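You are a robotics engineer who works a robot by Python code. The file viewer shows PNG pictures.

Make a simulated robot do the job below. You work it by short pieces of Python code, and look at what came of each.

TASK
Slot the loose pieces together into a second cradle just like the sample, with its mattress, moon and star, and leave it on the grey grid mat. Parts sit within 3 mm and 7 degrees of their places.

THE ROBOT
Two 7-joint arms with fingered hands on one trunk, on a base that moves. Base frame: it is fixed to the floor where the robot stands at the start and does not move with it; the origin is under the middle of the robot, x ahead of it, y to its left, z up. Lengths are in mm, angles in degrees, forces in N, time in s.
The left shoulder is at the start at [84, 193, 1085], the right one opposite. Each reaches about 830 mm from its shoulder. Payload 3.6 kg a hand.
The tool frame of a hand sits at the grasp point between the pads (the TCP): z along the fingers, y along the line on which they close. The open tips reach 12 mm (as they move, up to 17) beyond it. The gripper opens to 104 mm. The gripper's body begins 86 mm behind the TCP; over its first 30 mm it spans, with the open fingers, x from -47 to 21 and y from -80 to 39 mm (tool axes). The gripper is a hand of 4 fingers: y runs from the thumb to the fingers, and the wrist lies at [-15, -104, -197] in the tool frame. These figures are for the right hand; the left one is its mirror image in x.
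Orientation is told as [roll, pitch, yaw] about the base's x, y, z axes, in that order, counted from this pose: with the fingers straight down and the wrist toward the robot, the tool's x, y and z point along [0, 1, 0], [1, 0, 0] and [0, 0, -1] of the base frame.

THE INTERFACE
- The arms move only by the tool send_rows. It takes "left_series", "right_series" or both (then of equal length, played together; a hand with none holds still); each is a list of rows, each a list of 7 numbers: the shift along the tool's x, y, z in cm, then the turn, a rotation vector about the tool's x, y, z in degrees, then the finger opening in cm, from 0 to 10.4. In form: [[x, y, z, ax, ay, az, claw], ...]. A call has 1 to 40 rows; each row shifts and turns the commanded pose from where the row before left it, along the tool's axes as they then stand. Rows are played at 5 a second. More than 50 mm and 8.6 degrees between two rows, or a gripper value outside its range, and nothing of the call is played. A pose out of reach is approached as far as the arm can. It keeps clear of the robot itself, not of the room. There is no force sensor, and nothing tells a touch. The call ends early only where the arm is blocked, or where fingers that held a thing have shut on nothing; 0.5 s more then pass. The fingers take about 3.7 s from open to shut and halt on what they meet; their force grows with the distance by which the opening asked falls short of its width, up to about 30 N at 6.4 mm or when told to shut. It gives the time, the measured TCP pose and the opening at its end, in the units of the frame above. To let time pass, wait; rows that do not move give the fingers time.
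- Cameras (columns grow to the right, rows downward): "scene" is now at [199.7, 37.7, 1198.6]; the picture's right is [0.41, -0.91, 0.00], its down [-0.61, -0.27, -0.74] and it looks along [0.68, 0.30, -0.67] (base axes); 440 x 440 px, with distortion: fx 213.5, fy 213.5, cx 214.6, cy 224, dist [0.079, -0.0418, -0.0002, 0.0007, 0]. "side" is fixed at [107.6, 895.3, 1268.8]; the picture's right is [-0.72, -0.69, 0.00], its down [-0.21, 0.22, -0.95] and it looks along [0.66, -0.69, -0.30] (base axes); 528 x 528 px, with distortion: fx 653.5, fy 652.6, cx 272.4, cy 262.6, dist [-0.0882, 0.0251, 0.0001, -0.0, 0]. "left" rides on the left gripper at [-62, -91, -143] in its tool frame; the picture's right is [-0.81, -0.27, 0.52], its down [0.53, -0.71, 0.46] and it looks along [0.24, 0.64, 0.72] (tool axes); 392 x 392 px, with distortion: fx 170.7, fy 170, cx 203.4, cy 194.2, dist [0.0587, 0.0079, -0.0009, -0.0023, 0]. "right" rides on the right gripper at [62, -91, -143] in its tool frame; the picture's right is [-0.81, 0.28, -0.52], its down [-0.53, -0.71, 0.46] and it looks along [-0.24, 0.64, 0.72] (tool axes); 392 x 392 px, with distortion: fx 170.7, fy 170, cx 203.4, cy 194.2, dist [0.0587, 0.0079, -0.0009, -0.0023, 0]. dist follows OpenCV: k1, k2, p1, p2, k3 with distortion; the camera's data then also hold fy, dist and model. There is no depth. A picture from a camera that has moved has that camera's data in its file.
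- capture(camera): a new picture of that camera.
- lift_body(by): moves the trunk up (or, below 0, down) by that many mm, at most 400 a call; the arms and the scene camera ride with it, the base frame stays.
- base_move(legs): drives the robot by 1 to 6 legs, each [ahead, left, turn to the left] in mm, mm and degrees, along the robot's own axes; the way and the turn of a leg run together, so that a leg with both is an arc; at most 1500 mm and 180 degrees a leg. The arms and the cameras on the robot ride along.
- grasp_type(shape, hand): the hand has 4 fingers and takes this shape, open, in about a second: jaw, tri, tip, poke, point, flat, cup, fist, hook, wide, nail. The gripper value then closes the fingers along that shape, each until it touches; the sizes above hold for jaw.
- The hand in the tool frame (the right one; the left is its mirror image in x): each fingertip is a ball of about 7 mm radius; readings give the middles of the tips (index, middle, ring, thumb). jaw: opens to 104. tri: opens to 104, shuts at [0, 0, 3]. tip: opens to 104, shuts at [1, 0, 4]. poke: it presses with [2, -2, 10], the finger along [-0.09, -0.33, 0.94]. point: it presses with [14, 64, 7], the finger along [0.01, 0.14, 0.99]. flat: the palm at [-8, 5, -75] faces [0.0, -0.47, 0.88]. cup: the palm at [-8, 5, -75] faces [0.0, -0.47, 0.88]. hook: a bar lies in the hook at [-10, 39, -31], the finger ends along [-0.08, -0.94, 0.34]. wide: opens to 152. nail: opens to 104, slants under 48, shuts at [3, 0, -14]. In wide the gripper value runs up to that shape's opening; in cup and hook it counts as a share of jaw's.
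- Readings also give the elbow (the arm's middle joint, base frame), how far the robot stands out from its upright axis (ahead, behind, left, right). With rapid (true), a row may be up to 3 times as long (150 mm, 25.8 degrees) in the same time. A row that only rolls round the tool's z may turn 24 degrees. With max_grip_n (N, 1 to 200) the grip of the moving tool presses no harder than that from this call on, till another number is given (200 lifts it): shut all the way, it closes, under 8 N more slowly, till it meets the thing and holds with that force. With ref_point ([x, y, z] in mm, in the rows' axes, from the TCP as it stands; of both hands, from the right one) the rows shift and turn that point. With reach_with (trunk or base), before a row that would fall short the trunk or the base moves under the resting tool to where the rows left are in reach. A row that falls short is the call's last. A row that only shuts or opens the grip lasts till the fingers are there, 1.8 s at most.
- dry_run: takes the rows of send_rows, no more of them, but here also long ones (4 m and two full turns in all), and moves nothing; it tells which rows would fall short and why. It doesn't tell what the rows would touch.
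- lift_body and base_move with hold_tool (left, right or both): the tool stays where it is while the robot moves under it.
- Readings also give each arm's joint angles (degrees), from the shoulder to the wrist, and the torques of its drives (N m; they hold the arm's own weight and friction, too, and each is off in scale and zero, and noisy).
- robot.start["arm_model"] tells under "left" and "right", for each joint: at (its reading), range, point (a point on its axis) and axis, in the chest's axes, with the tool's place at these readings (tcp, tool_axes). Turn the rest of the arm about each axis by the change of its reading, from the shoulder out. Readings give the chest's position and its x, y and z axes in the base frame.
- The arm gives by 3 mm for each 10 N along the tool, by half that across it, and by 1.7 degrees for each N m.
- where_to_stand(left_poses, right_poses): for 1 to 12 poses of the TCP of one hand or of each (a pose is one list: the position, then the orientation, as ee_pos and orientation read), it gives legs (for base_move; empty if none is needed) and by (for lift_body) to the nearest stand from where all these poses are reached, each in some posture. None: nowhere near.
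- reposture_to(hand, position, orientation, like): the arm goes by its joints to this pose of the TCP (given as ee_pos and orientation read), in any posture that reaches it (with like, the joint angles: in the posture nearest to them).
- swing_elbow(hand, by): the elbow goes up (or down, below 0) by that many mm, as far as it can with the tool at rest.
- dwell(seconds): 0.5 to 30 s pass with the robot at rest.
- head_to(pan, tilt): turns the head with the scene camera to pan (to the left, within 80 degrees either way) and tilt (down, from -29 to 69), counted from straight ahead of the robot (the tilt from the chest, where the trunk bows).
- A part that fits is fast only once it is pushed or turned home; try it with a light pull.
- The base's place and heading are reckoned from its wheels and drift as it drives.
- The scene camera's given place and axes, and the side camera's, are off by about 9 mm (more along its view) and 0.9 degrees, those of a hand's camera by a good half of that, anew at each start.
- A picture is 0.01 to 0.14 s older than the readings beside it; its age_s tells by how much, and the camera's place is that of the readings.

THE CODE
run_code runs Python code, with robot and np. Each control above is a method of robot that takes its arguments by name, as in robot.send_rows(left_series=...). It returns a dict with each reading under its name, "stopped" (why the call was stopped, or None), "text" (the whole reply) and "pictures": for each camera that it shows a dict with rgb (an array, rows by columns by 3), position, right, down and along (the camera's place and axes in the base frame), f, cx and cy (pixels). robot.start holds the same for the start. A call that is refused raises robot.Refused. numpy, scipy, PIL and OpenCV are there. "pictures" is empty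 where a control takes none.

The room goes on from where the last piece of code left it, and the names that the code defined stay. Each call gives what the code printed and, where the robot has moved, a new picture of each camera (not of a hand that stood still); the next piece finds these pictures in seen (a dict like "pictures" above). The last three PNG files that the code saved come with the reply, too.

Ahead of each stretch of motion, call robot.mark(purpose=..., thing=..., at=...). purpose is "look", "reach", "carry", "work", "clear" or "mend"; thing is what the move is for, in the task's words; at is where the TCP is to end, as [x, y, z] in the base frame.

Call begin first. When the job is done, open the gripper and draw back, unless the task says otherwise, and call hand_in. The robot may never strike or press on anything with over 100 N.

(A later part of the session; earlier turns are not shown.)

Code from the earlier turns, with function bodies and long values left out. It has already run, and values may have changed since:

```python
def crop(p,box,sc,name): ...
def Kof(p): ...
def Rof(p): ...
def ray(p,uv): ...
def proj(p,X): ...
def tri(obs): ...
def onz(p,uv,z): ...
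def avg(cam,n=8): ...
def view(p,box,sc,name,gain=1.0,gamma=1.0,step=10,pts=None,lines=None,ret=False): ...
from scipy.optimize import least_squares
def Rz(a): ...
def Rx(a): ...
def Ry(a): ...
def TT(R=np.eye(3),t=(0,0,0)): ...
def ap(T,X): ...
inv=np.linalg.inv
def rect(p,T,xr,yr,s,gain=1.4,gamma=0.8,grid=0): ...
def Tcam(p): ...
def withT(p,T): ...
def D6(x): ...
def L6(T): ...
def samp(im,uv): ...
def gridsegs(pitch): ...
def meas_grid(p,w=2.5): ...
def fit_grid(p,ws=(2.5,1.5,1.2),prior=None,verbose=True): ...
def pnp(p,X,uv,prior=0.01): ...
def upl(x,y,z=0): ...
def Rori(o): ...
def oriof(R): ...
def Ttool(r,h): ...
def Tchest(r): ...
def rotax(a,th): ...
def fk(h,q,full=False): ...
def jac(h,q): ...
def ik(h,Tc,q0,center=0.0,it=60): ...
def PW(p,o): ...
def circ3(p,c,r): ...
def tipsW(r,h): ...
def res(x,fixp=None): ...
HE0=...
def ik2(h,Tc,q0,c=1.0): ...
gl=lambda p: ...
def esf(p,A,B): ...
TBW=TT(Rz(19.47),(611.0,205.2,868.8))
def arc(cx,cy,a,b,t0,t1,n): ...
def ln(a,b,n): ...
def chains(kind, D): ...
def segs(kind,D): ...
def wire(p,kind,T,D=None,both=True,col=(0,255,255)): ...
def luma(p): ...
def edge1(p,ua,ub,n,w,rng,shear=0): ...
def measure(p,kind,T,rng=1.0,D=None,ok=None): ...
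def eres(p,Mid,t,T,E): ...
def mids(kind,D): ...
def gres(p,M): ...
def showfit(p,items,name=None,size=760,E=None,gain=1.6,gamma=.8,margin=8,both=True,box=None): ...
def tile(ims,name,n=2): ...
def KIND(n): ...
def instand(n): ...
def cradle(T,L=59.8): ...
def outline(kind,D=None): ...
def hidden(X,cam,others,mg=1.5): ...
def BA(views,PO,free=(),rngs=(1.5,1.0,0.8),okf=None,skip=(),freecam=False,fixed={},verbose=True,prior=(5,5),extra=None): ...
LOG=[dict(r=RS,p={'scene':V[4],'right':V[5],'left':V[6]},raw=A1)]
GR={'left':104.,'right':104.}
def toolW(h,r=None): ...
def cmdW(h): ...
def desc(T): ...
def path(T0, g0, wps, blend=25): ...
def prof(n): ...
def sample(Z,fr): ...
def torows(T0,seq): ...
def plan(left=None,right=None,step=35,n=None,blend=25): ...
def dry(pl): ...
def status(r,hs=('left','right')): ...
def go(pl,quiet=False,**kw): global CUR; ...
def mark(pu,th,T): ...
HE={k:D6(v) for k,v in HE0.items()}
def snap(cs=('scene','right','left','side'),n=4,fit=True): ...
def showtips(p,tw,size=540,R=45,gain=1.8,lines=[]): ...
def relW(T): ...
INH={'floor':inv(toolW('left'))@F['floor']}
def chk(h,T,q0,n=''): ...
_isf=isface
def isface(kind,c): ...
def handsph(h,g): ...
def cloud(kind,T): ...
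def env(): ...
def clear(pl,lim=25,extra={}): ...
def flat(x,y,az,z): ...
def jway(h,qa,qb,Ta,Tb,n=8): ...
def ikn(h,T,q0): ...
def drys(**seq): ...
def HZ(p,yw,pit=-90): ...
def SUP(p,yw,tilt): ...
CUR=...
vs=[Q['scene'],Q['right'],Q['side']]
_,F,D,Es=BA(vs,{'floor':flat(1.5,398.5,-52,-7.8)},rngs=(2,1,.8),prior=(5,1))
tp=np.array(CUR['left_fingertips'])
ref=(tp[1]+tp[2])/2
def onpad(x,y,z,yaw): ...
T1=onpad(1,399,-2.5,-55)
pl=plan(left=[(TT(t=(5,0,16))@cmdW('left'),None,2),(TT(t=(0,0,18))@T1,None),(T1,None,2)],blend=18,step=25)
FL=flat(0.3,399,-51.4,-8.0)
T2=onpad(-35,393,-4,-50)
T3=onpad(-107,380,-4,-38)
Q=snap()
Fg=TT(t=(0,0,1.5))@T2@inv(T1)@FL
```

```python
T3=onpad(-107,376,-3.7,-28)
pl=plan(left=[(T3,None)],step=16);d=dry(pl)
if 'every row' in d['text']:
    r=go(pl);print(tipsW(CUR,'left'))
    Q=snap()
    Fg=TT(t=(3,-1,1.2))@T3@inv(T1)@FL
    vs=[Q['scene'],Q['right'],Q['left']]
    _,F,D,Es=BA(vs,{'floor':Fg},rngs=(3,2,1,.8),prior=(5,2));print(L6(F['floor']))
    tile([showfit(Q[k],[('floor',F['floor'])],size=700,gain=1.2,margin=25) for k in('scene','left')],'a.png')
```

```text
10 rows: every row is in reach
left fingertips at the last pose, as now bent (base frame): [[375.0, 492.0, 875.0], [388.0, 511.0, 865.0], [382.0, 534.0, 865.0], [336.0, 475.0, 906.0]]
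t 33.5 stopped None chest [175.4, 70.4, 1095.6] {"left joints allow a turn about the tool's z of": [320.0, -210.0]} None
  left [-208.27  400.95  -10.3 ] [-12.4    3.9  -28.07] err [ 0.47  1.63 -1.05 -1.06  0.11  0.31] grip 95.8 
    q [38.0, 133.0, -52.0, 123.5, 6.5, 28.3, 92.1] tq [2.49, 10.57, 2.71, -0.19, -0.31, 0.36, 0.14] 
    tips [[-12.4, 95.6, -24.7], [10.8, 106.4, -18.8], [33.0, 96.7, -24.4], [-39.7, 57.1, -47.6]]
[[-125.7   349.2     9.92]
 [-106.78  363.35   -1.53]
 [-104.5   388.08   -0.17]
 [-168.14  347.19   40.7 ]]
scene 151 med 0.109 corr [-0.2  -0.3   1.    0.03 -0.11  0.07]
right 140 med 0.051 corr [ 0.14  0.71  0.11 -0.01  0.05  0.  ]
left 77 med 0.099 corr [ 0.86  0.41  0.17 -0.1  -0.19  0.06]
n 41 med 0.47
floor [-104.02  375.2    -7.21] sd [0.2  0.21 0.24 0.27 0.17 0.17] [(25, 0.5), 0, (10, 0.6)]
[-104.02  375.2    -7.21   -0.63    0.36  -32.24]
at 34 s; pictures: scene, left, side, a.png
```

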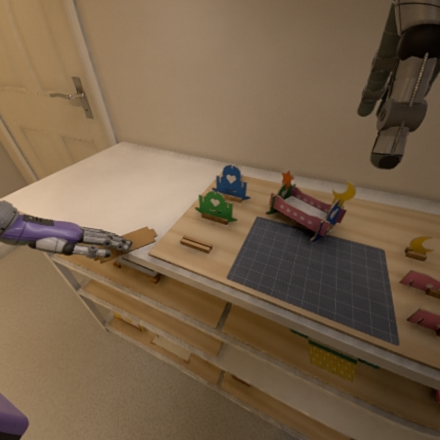

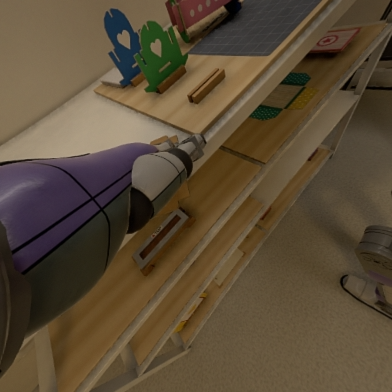

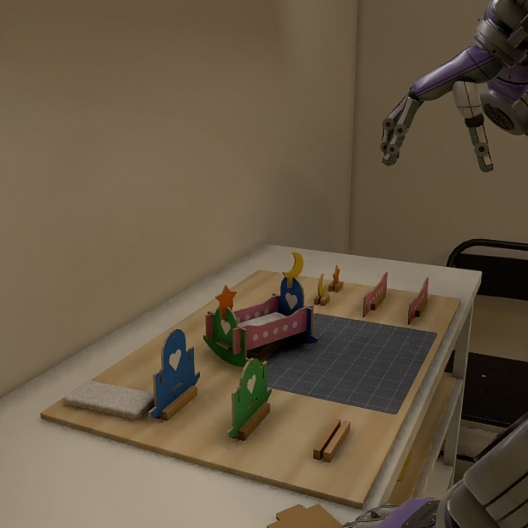

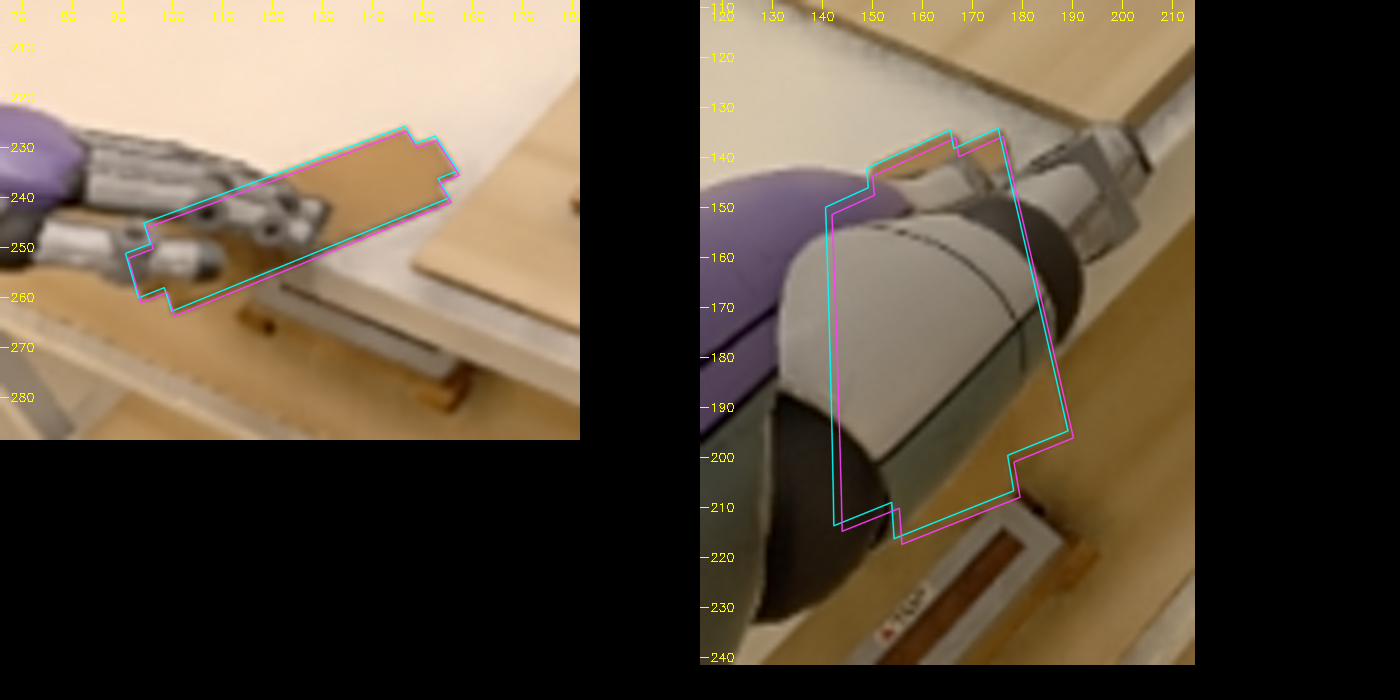

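```python
FL=flat(-104,375.2,-32.2,-7.5)
def pinchL(FL,al,ac=-5): return FL@HZ((al,ac,0),0)
Tpre=pinchL(FL,-105)
pl=plan(left=[(TT(t=(0,0,22))@cmdW('left'),None,2.5),(HZ((-200,425,10),-32,-45),None),(Tpre,None)],blend=30,step=38);d=dry(pl)
print([ap(T,tp)[:,2].min().round(0) for T,g in pl['left']])
if 'every row' in d['text']:
    mark('mend','cradle floor',pinchL(FL,-42.5))
    r=go(pl)
    CUR=r=robot.grasp_type(shape='jaw',hand='left');status(r,['left']);GR['left']=104
    Q=snap()
    vs=[Q['scene'],Q['left'],Q['side']]
    _,F,D,Es=BA(vs,{'floor':FL},rngs=(3,2,1,.8),prior=(5,1));print(L6(F['floor']))
    tile([showfit(p,[('floor',F['floor'])],size=700,gain=1.4,margin=25) for p in vs],'a.png')
```

```text
18 rows: every row is in reach
left fingertips at the last pose, as now bent (base frame): [[257.0, 536.0, 956.0], [268.0, 557.0, 966.0], [268.0, 579.0, 957.0], [230.0, 513.0, 917.0]]
[np.float64(-1.0), np.float64(8.0), np.float64(20.0), np.float64(33.0), np.float64(46.0), np.float64(57.0), np.float64(68.0), np.float64(78.0), np.float64(84.0), np.float64(84.0), np.float64(82.0), np.float64(78.0), np.float64(74.0), np.float64(68.0), np.float64(61.0), np.float64(55.0), np.float64(51.0), np.float64(50.0)]
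t 37.7 stopped None chest [175.7, 69.8, 1095.0] {"left joints allow a turn about the tool's z of": [240.0, -170.0]} None
  left [-196.19  427.01   -8.1 ] [ 131.3   -89.9  -163.67] err [-0.28 -0.6  -0.62 -0.07 -0.17  0.08] grip 95.8 
    q [72.8, 85.5, -116.5, 86.7, 63.0, 115.7, 6.8] tq [3.51, 10.99, 2.63, 1.34, -0.05, 0.66, 0.13] 
    tips [[-12.4, 95.6, -24.7], [10.8, 106.4, -18.8], [32.9, 98.3, -24.1], [-39.9, 56.4, -46.7]]
t 38.6 stopped None chest [175.7, 69.8, 1095.0] {} None
code19:46: UserWarning: Gimbal lock detected. Setting third angle to zero since it is not possible to uniquely determine all angles.
  for h in hs: print(' ',h,desc(toolW(h,r)),'err',L6(inv(CMD[h])@Ttool(r,h)),'grip',r[h+'_grip_width'],'\n    q',r[h+'_joint angles'],'tq',r[h+'_joint torques'],'\n    tips',r[h+'_fingertips'])
  left [-196.22  426.92   -8.2 ] [-32.27 -90.     0.  ] err [-0.38 -0.7  -0.6  -0.   -0.07  0.  ] grip 97.5 
    q [72.9, 85.6, -116.6, 86.8, 63.0, 115.6, 6.9] tq [3.44, 10.09, 2.66, 0.64, 0.03, 0.67, 0.1] 
    tips [[-6.6, 61.9, 1.1], [11.1, 60.8, 4.3], [28.2, 63.4, -0.8], [-7.5, -51.6, 4.0]]
scene 150 med 0.108 corr [-0.65 -0.33  1.39  0.02 -0.04  0.06]
right 139 med 0.051 corr [ 0.33  0.47  0.15 -0.03  0.03  0.  ]
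n 56 med 0.6
floor [-107.49  376.91   -8.62] sd [0.11 0.14 0.06 0.19 0.09 0.13] [(36, 0.7), (4, 0.8), (10, 0.6)]
[-107.49  376.91   -8.62   -0.6    -0.38  -33.89]
at 39 s; pictures: scene, left, side, a.png
```

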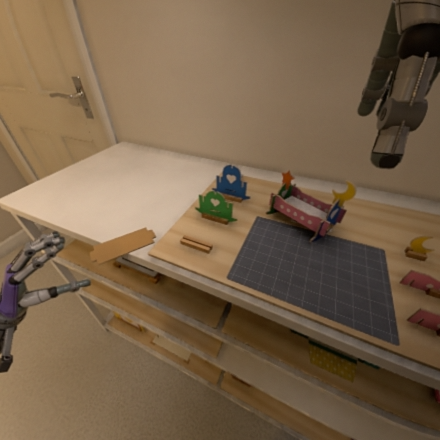

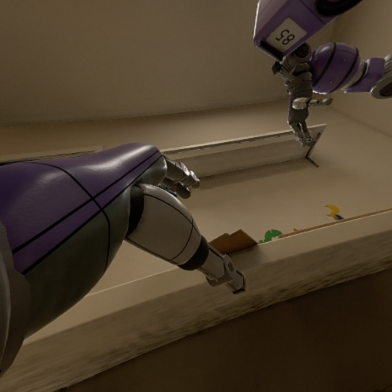

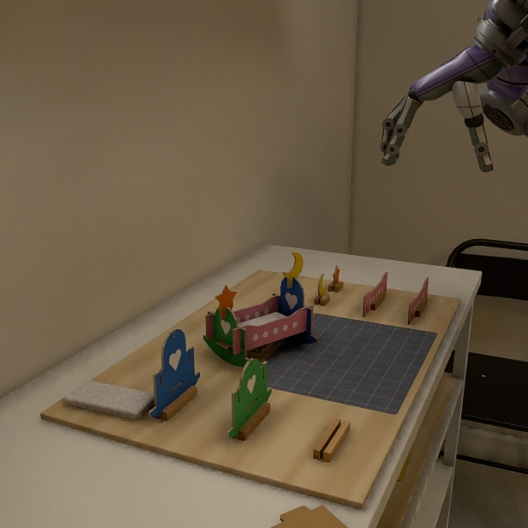

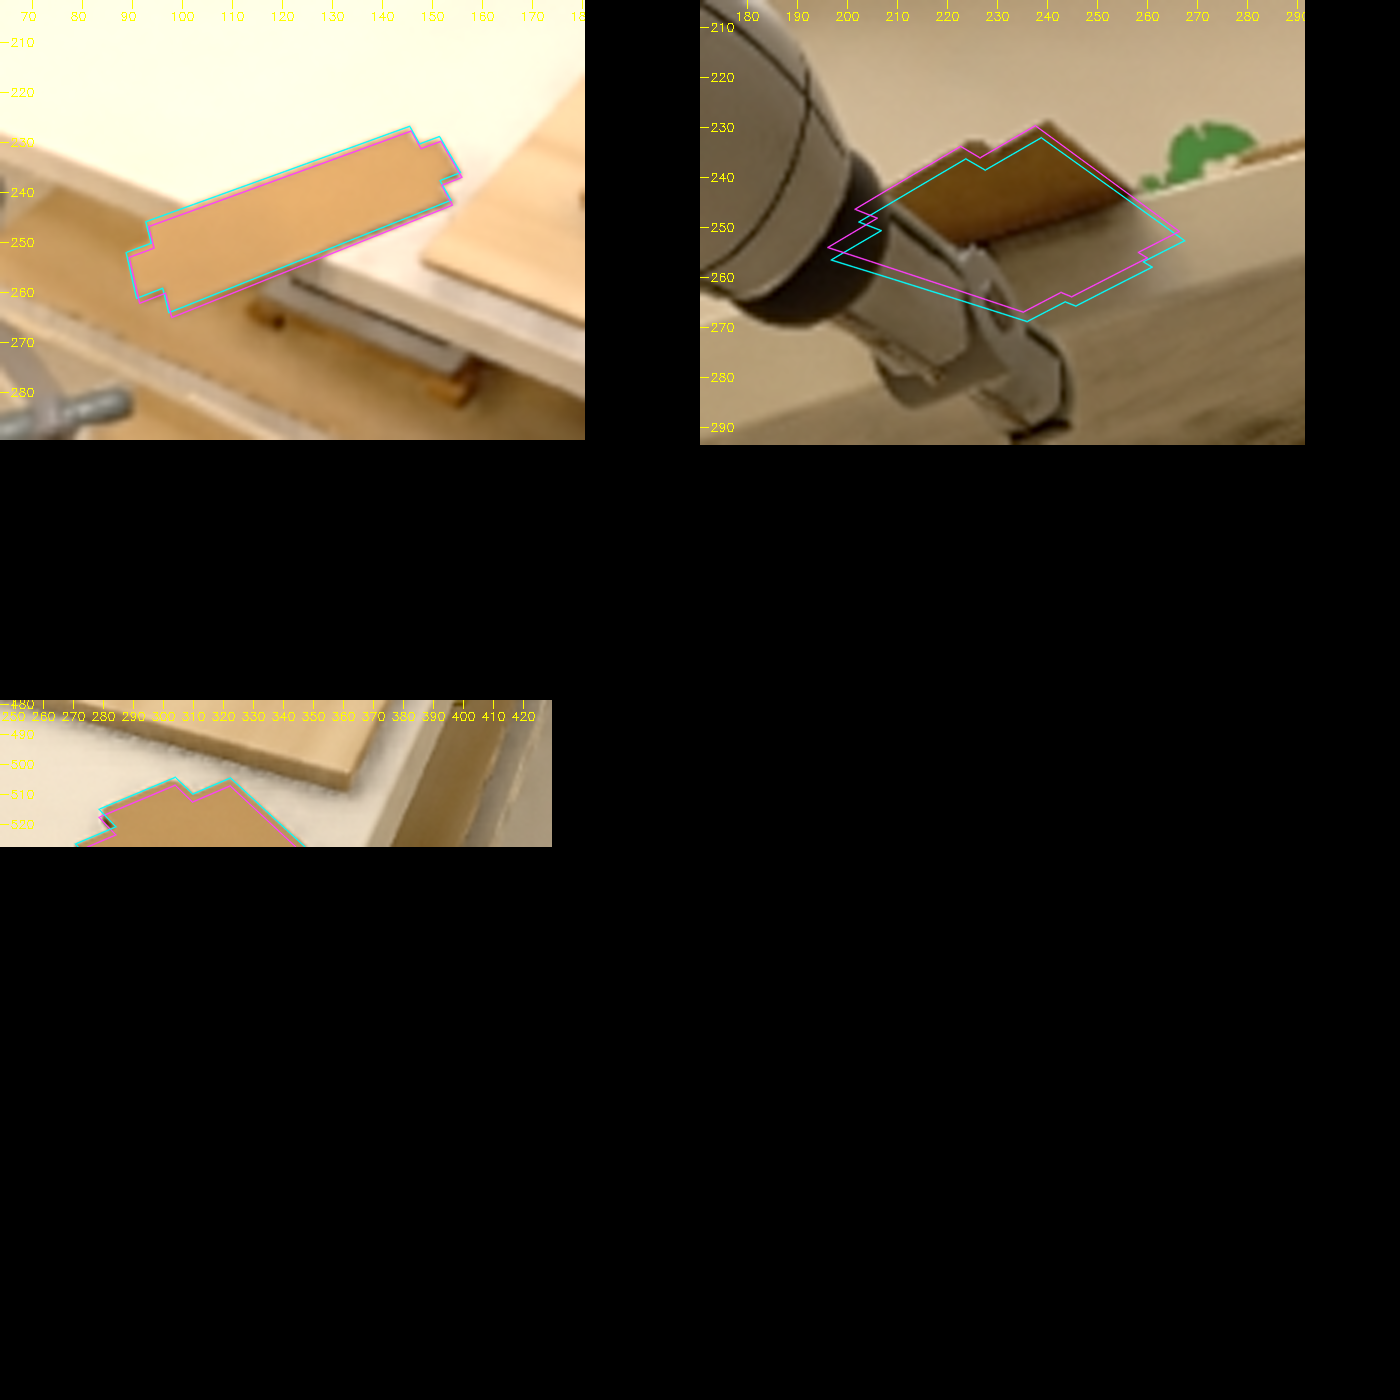

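```python
import warnings;warnings.filterwarnings('ignore')
FL=flat(-108,376,-33.8,-7.7)
Tg=TT(t=(0,0,0.7))@pinchL(FL,-41)
pl=plan(left=[(Tg,22)],n=14);d=dry(pl);clear(pl)
if 'every row' in d['text']:
    r=go(pl,max_grip_n=8);print(ap(inv(FL),tipsW(CUR,'left')))
```

```text
14 rows: every row is in reach
left fingertips at the last pose, as now bent (base frame): [[343.0, 522.0, 921.0], [350.0, 538.0, 920.0], [349.0, 556.0, 923.0], [345.0, 522.0, 806.0]]
clearance {('left', 'table'): (10.9, 13)}
t 42.0 stopped None chest [175.7, 69.8, 1095.0] {"left joints allow a turn about the tool's z of": [250.0, -150.0]} None
  left [-144.94  394.68   -8.9 ] [ -2.9  -89.9  -31.17] err [-0.03 -1.9  -0.08  0.1  -0.27 -0.  ] grip 24.1 
    q [76.1, 82.4, -112.0, 88.8, 62.8, 106.6, 6.7] tq [5.47, 9.06, 4.11, 1.39, -0.02, 0.69, 0.08] 
    tips [[-4.9, 18.1, 3.8], [10.8, 18.5, 3.3], [27.1, 18.8, 0.8], [-0.8, -19.5, 1.4]]
[[-37.28  -9.94  16.89]
 [-37.7    5.76  17.29]
 [-40.12  22.07  17.6 ]
 [-39.72  -5.83 -20.7 ]]
at 42 s; pictures: scene, left, side
```

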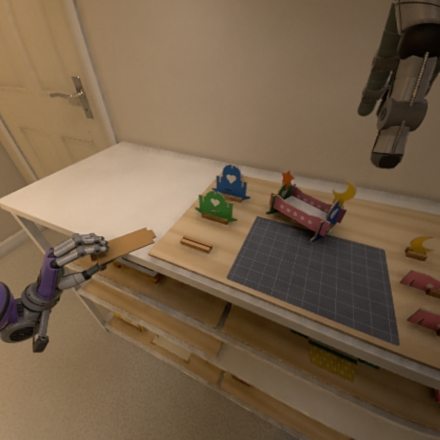

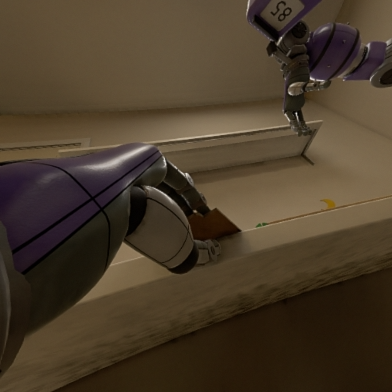

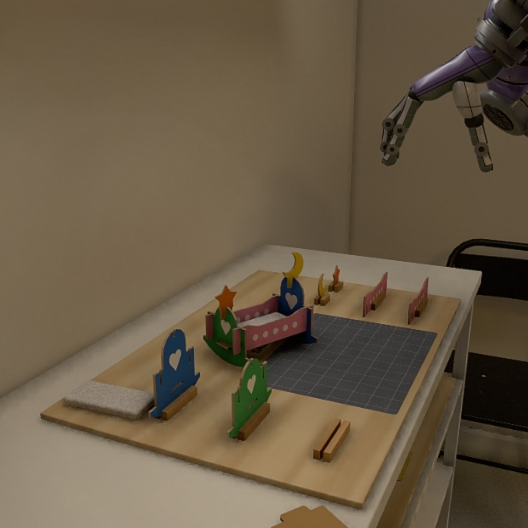

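```python
Tg2=TT(t=(0,0,3))@Tg
r=go({'left':[(TT(t=(0,0,1.5))@Tg,17),(Tg2,12),(Tg2,1.0),(Tg2,1.0),(Tg2,1.0)]});print(ap(inv(FL),tipsW(CUR,'left')))
Q=snap()
vs=[Q['scene'],Q['side']]
_,F,D,Es=BA(vs,{'floor':FL},rngs=(3,2,1,.8),prior=(5,3));print(L6(F['floor']))
tile([showfit(p,[('floor',F['floor'])],size=700,gain=1.4,margin=25) for p in vs+[Q['left']]],'a.png')
```

```text
t 44.5 stopped None chest [175.7, 69.7, 1095.0] {"left joints allow a turn about the tool's z of": [350.0, -150.0]} None
  left [-144.07  393.52   -5.1 ] [ 63.8  -89.9  -97.77] err [-0.5  -1.1   1.28  0.04 -0.17  0.09] grip 1.2 
    q [76.4, 83.1, -111.8, 89.5, 62.6, 106.1, 6.8] tq [4.39, 9.13, 2.95, 1.24, -0.11, 0.54, 0.14] 
    tips [[-5.8, 6.3, 4.2], [12.7, 6.5, 4.8], [26.6, 5.3, 1.4], [-0.4, -8.1, 3.1]]
[[-35.54 -11.33   8.89]
 [-34.88   7.17   9.12]
 [-38.24  21.08   7.94]
 [-36.63  -5.9   -5.5 ]]
scene 151 med 0.107 corr [-0.58 -0.4   1.27  0.01 -0.06  0.06]
right 139 med 0.052 corr [ 0.26  0.55  0.16 -0.02  0.03 -0.  ]
n 44 med 0.32
floor [-108.3   376.01   -6.85] sd [0.13 0.15 0.12 0.19 0.18 0.21] [(29, 0.3), (9, 0.4)]
[-108.3   376.01   -6.85   -2.57    0.82  -34.16]
at 45 s; pictures: scene, left, side, a.png
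```

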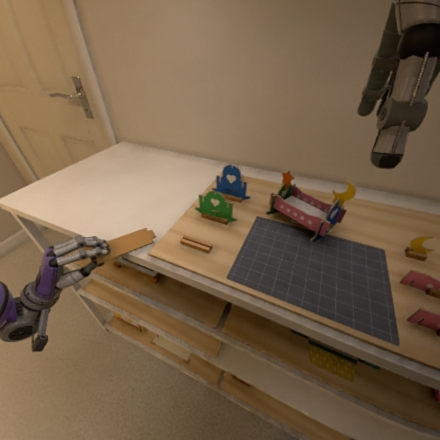

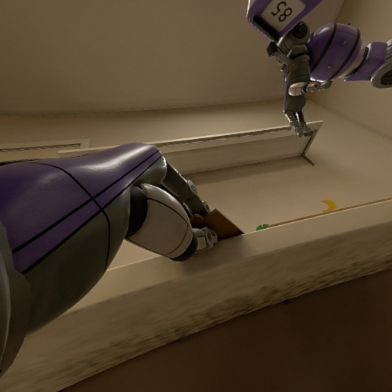

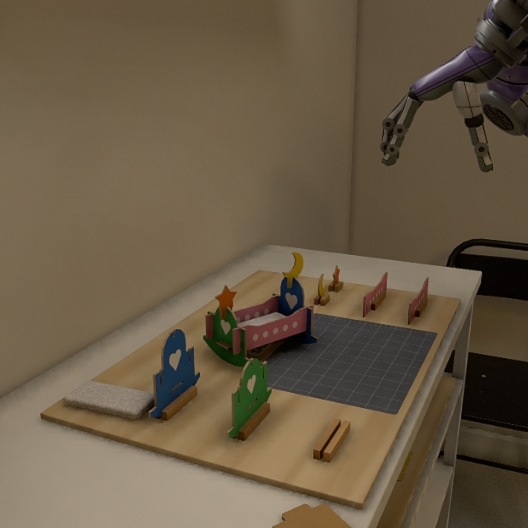

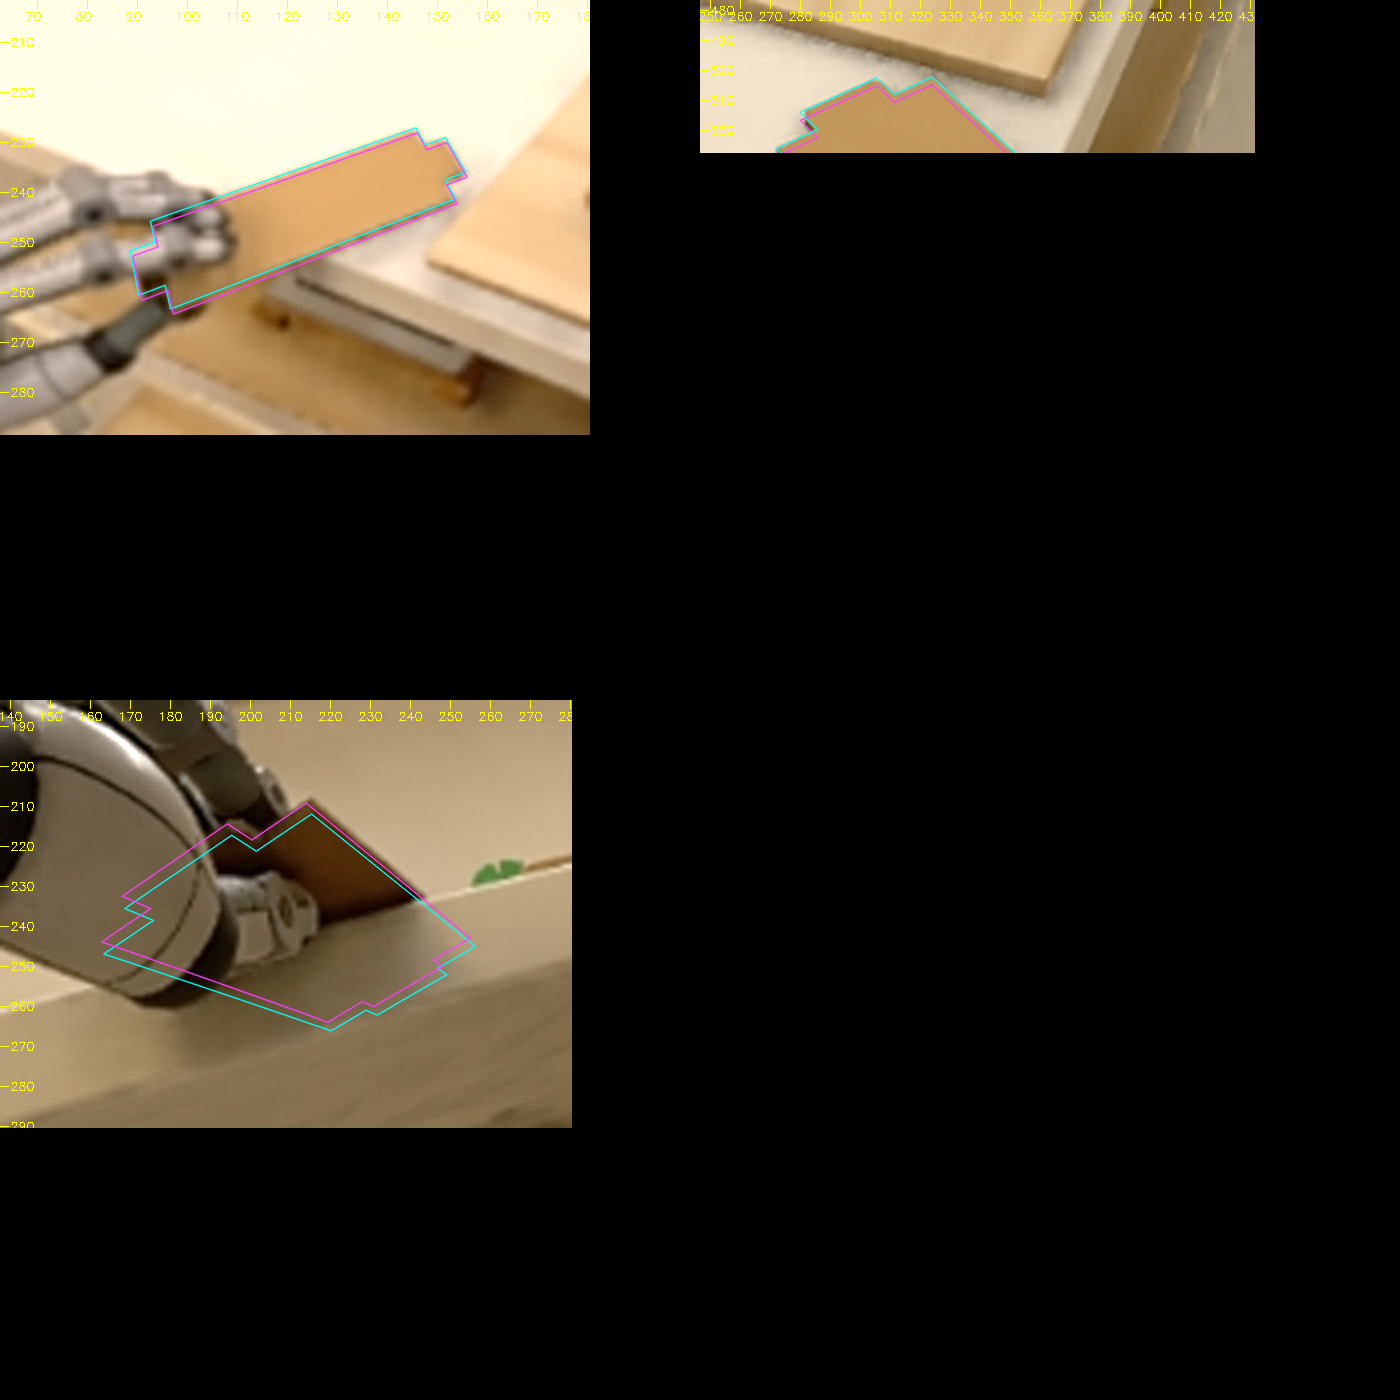

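```python
INH['floor']=inv(toolW('left'))@F['floor'];print(L6(inv(Tg2)@toolW('left')),INH['floor'][:3,3])
FH=flat(-15,100,170,-34) if False else flat(-15,100,-34,170)
Trpre=FH@SUP((10,-70,0),90,0)
Tl1=TT(t=(14,0,30))@Tg2
pl=plan(left=[(TT(t=(0,0,18))@Tg2,None),(Tl1,None)],right=[(Trpre,40)],blend=8,step=38);d=dry(pl);clear(pl)
if 'every row' in d['text']:
    mark('mend','cradle floor',Trpre)
    r=go(pl)
    Q=snap()
    vs=[Q['scene'],Q['side'],Q['left']]
    _,F,D,Es=BA(vs,{'floor':toolW('left')@INH['floor']},rngs=(3,3,2,1,.8),prior=(5,5));print(L6(F['floor']),L6(inv(toolW('left')@INH['floor'])@F['floor']))
    tile([showfit(p,[('floor',F['floor'])],size=700,gain=1.4,margin=25) for p in vs],'a.png')
```

```text
[-0.5  -1.1   1.28  0.04 -0.17  0.09] [ 5.46 -1.73 39.45]
23 rows: every row is in reach
left fingertips at the last pose, as now bent (base frame): [[358.0, 526.0, 899.0], [363.0, 544.0, 899.0], [364.0, 559.0, 898.0], [359.0, 532.0, 885.0]]
right fingertips at the last pose, as now bent (base frame): [[562.0, 226.0, 980.0], [546.0, 232.0, 979.0], [528.0, 232.0, 979.0], [556.0, 227.0, 1097.0]]
clearance {('left', 'table'): (7.5, 0)}
t 49.5 stopped None chest [175.7, 69.8, 1095.1] {"left joints allow a turn about the tool's z of": [360.0, -150.0], "right joints allow a turn about the tool's z of": [250.0, -30.0]} None
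  left [-131.5   394.59   23.7 ] [ -5.8  -89.9  -28.07] err [-0.41 -2.3  -0.5   0.1  -0.07 -0.01] grip 0.0 
    q [78.9, 87.2, -108.7, 93.9, 62.1, 100.8, 9.1] tq [4.63, 8.64, 4.36, 1.24, -0.05, 0.8, 0.12] 
    tips [[-6.0, 6.1, 2.8], [11.9, 5.4, 4.0], [28.3, 4.2, -0.1], [-0.4, -7.8, 2.9]]
  right [-44.43  37.24 169.2 ] [127.6   89.9    3.63] err [ 0.7   0.8   1.51  0.06 -0.03 -0.08] grip 40.8 
    q [112.7, 48.6, -64.7, 135.7, -110.4, 61.3, 33.7] tq [13.62, 2.13, 7.36, -0.62, -0.42, -0.6, -0.01] 
    tips [[5.9, 26.8, 3.7], [-10.8, 26.8, 4.0], [-26.8, 27.7, -0.1], [0.3, -28.7, 3.3]]
scene 114 med 0.103 corr [-0.55  0.12  1.41  0.06 -0.06  0.05]
right 126 med 0.092 corr [ 2.11  2.61  1.22  0.17 -0.13  0.18]
n 48 med 0.34
floor [-96.26 374.4   18.19] sd [0.24 0.07 0.08 0.13 0.14 0.13] [(16, 0.4), (9, 0.5), (17, 0.3)]
[-96.26 374.4   18.19  -0.14   5.33 -34.19] [ 1.08 -2.41 -3.83  1.09  4.9  -0.03]
at 50 s; pictures: scene, right, left, side, a.png
```

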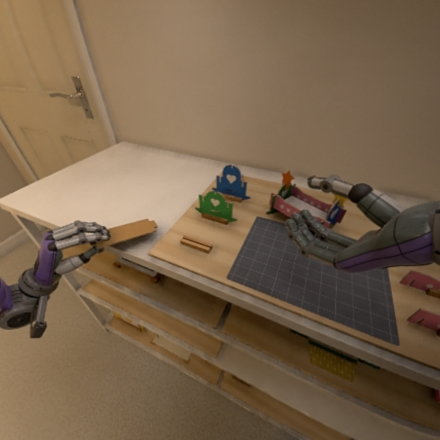

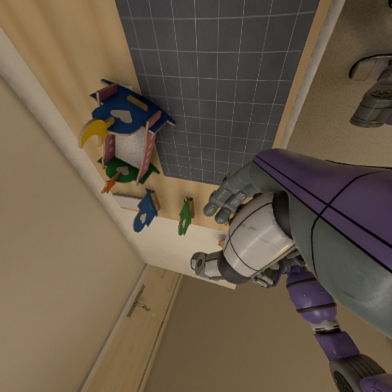

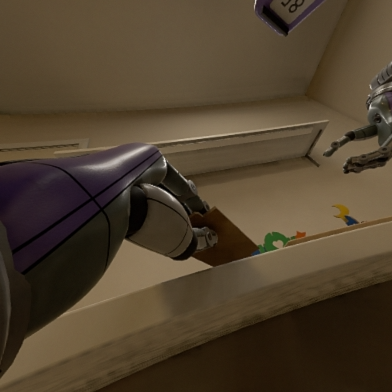

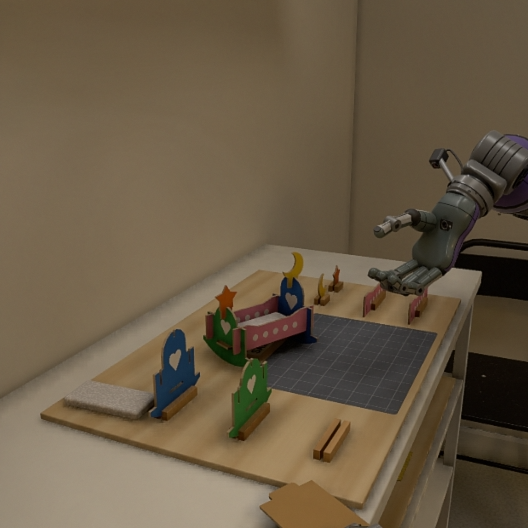

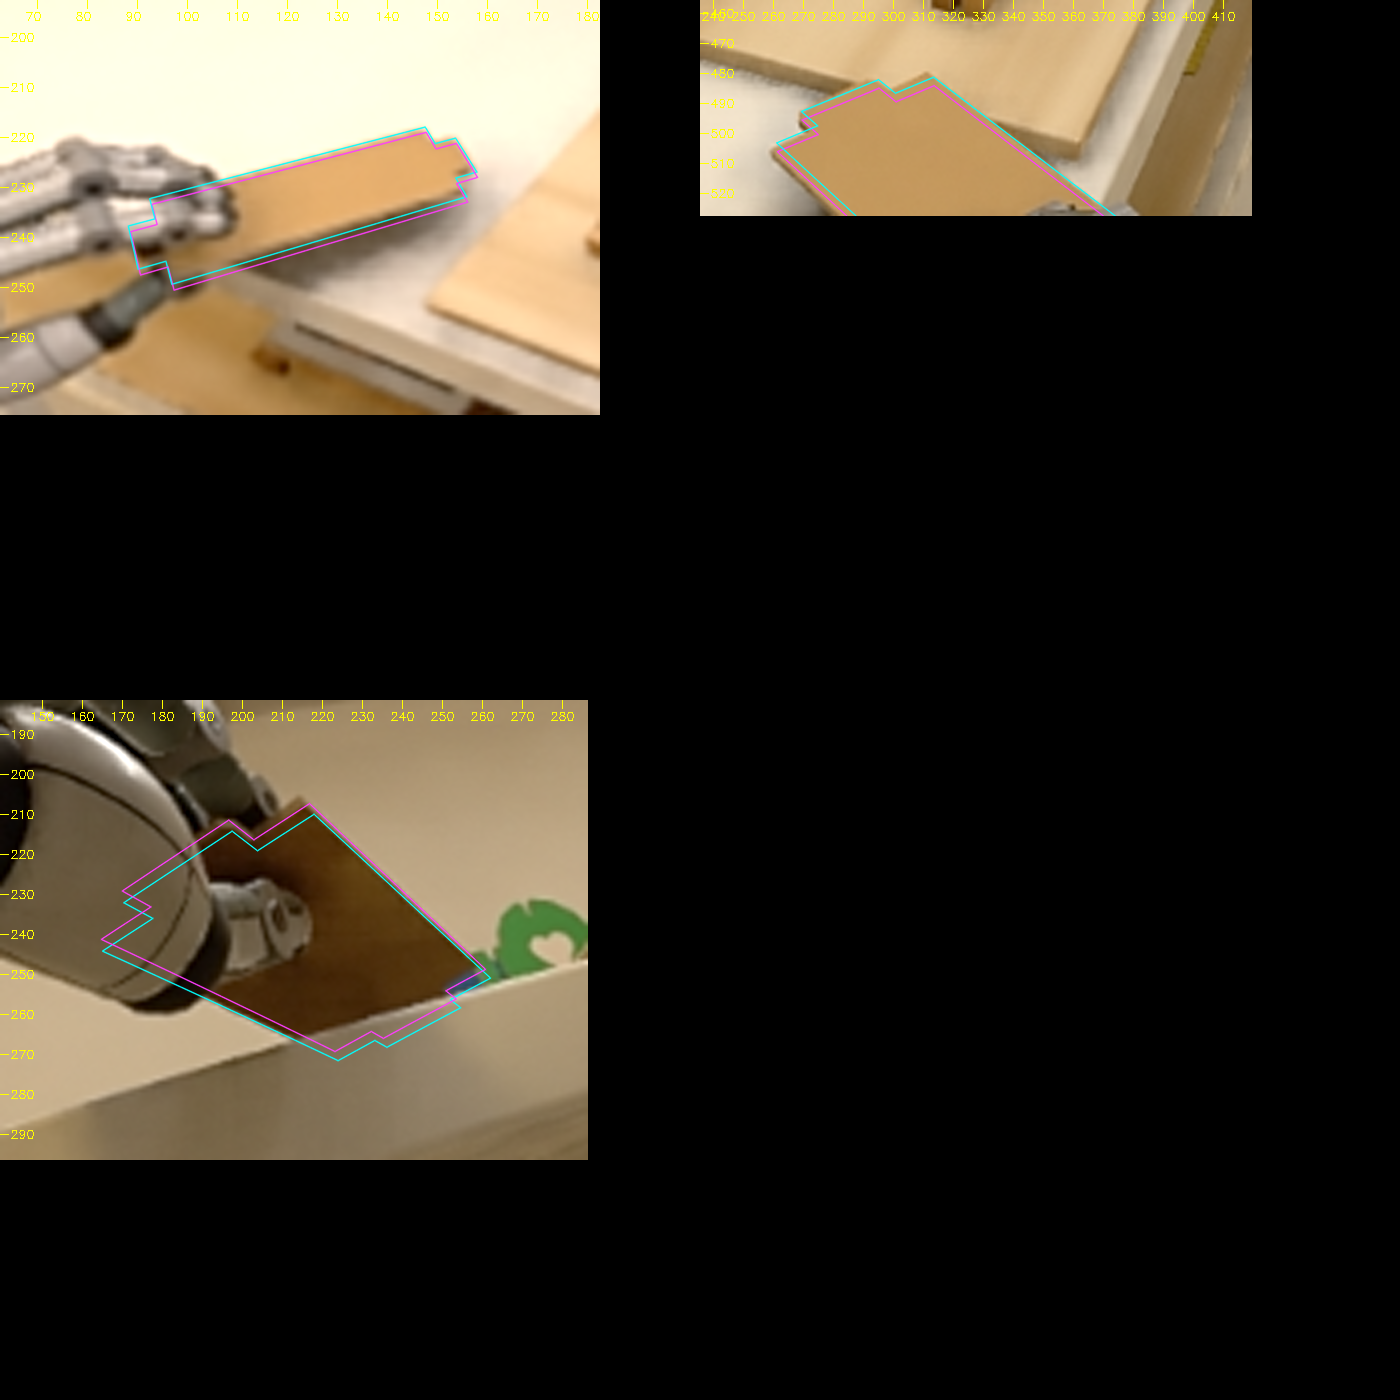

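```python
INH['floor']=inv(toolW('left'))@F['floor']
Tl2=FH@inv(INH['floor'])
pl=plan(left=[(TT(t=(35,-30,95))@Tl1,None),(TT(t=(0,70,0))@Tl2,None),(Tl2,None)],blend=50,step=38);d=dry(pl);clear(pl)
if 'every row' in d['text']:
    mark('mend','cradle floor',Tl2)
    r=go(pl)
    Q=snap()
    vs=[Q['scene'],Q['side'],Q['left'],Q['right']]
    _,F,D,Es=BA(vs,{'floor':toolW('left')@INH['floor']},rngs=(3,3,2,1,.8),prior=(5,5));print(L6(F['floor']),L6(inv(toolW('left')@INH['floor'])@F['floor']))
    tile([showfit(p,[('floor',F['floor'])],size=700,gain=1.4,margin=25) for p in vs],'a.png')
```

```text
13 rows: every row is in reach
left fingertips at the last pose, as now bent (base frame): [[523.0, 294.0, 1045.0], [529.0, 310.0, 1045.0], [529.0, 328.0, 1044.0], [526.0, 299.0, 1031.0]]
clearance {('left', 'table'): (20.3, 0)}
t 52.5 stopped None chest [175.8, 69.8, 1094.8] {"left joints allow a turn about the tool's z of": [120.0, -50.0]} None
  left [-51.61 119.22 169.7 ] [160.3  -84.9  165.53] err [-1.38 -2.11 -0.48  0.07 -0.52  0.04] grip 0.2 
    q [90.7, 67.7, -91.6, 132.7, 85.7, 64.0, -38.9] tq [9.51, 3.57, 6.25, 4.02, -0.57, 0.61, 0.15] 
    tips [[-6.0, 6.1, 2.8], [11.9, 5.4, 4.0], [28.3, 2.4, -0.4], [-0.4, -7.8, 2.9]]
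scene 115 med 0.104 corr [-0.46 -0.28  1.52  0.02 -0.06  0.07]
right 120 med 0.089 corr [ 2.15  2.57  1.15  0.17 -0.13  0.19]
n 52 med 0.38
floor [-16.53  99.94 167.55] sd [0.17 0.07 0.05 0.12 0.07 0.1 ] [(6, 0.7), (5, 1.7), (29, 0.3), (6, 0.6)]
[-16.53  99.94 167.55  -3.03   0.53 -34.19] [-0.98  0.77 -0.21 -3.09 -0.48  0.31]
at 53 s; pictures: scene, right, left, side, a.png
```

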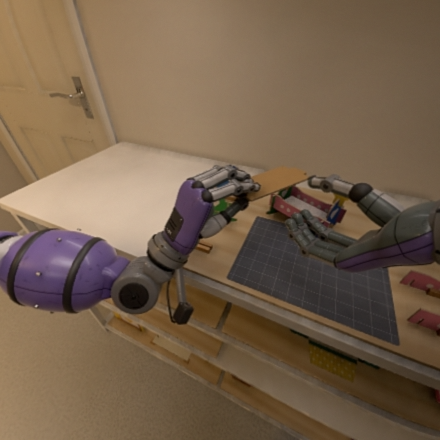

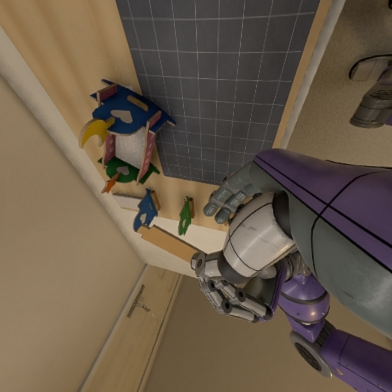

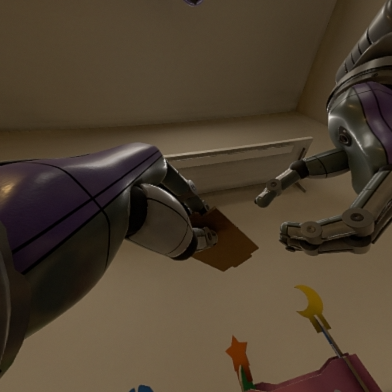

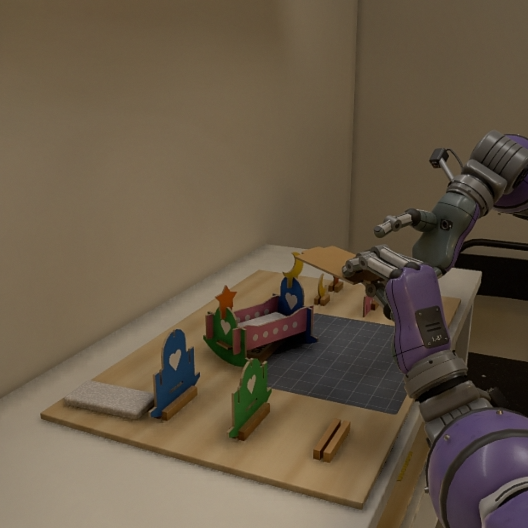

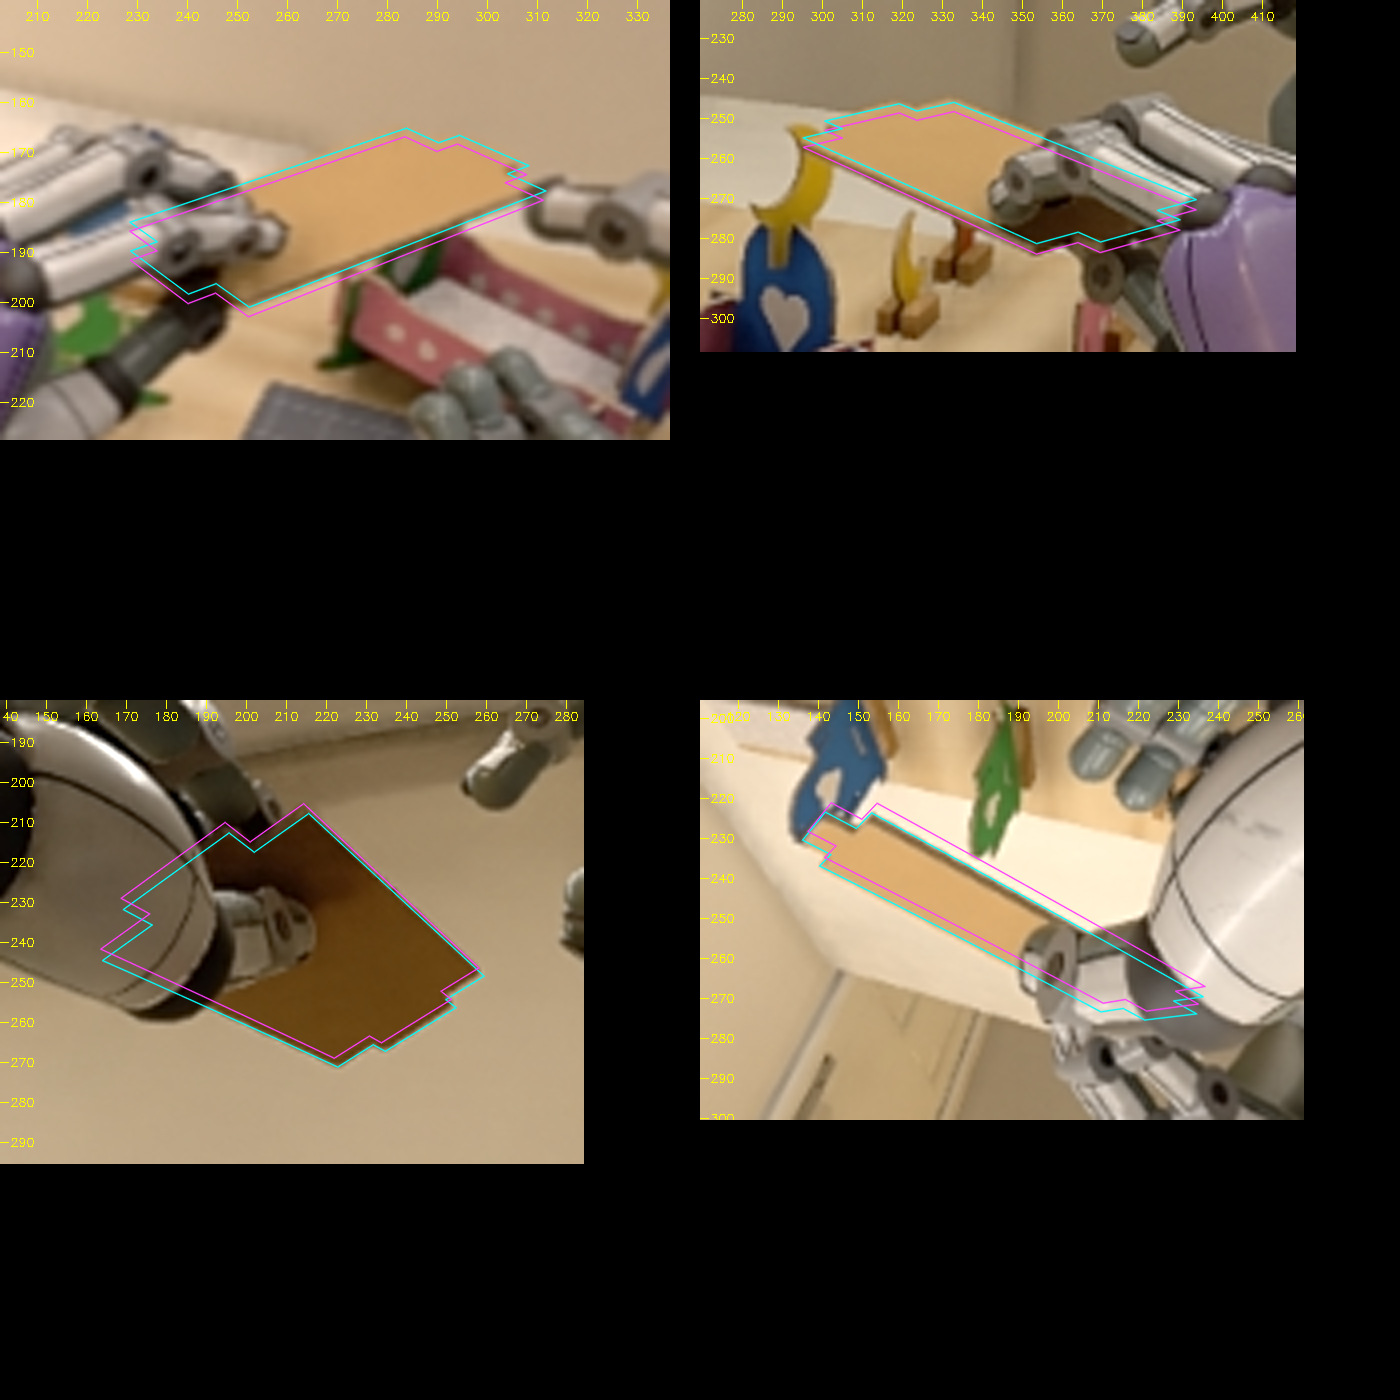

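```python
def isface(kind,c):
    r,g,b=c/(c.sum()+1e-6)
    if kind=='floor': return r>0.43 and b<0.245 and g>0.25
    return _isf(kind,c)
TBW1=TBW.copy()
def calib(verbose=True):
    obs=[];seenp=set()
    for L in LOG:
        for h in('left','right'):
            if h in L['p'] and L['p'][h].get('ng',0)>30:
                key=(h,)+tuple(np.round(np.array(L['r'][h+'_ee_pos'])/3))
                if key in seenp: continue
                seenp.add(key);p=L['p'][h];M=p['G']
                r=least_squares(lambda x:gres(withT(p,Tcam(p)@D6(x)),M),np.zeros(6),loss='cauchy',f_scale=1.5)
                Cv=inv(r.jac.T@r.jac)*2+np.diag([.3,.3,.3,.08,.08,.08])**2
                obs.append((h,Tcam(L['raw'][h]),Tcam(p)@D6(r.x),inv(np.linalg.cholesky(Cv))))
    def f(x,raw=False):
        T=TT(Rz(x[3]),x[:3]);H={'left':D6(x[4:10]),'right':D6(x[10:16])}
        e=[L6(inv(Tw)@inv(T)@Tr@H[h]) for h,Tr,Tw,Wt in obs]
        if raw: return e
        return np.concatenate([o[3]@v for o,v in zip(obs,e)]+[(x[4:7]-HE0['left'][:3])/1.5,(x[10:13]-HE0['right'][:3])/2])
    r=least_squares(f,np.r_[611,205,868.8,19.47,HE0['left'],HE0['right']])
    if verbose:
        print(r.x,'\nsd',np.sqrt(np.diag(inv(r.jac.T@r.jac))))
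        for o,e in zip(obs,f(r.x,True)): print(o[0],e)
    return r.x
x=calib()
def setcal(x):
    global TBW
    TBW=TT(Rz(x[3]),x[:3]);HE['left']=D6(x[4:10]);HE['right']=D6(x[10:16])
```

```text
[612.77 205.07 867.89  19.5   -1.27   0.42  12.06   0.02  -0.05  -0.07  -3.54  -2.69   8.6    0.67  -0.     0.33] 
sd [0.51 0.4  0.61 0.09 0.49 0.43 0.65 0.05 0.06 0.07 0.64 0.56 0.64 0.08 0.09 0.11]
left [ 0.08 -0.22 -0.02 -0.08 -0.05  0.04]
right [-0.07  0.8  -0.31  0.12 -0.06  0.09]
left [ 0.39 -0.33 -0.44  0.02 -0.07  0.11]
left [-0.7   0.44  0.37 -0.05 -0.03 -0.04]
left [-0.38  0.61 -0.23  0.08  0.04  0.03]
left [ 0.53 -0.78  0.15 -0.07 -0.01  0.04]
left [ 0.21 -0.58 -0.43 -0.05  0.02 -0.08]
left [-2.06  1.21 -0.95  0.06  0.24  0.06]
right [ 0.2  -0.05  0.08 -0.04  0.05 -0.07]
at 53 s; pictures: none, as the robot has not moved
```

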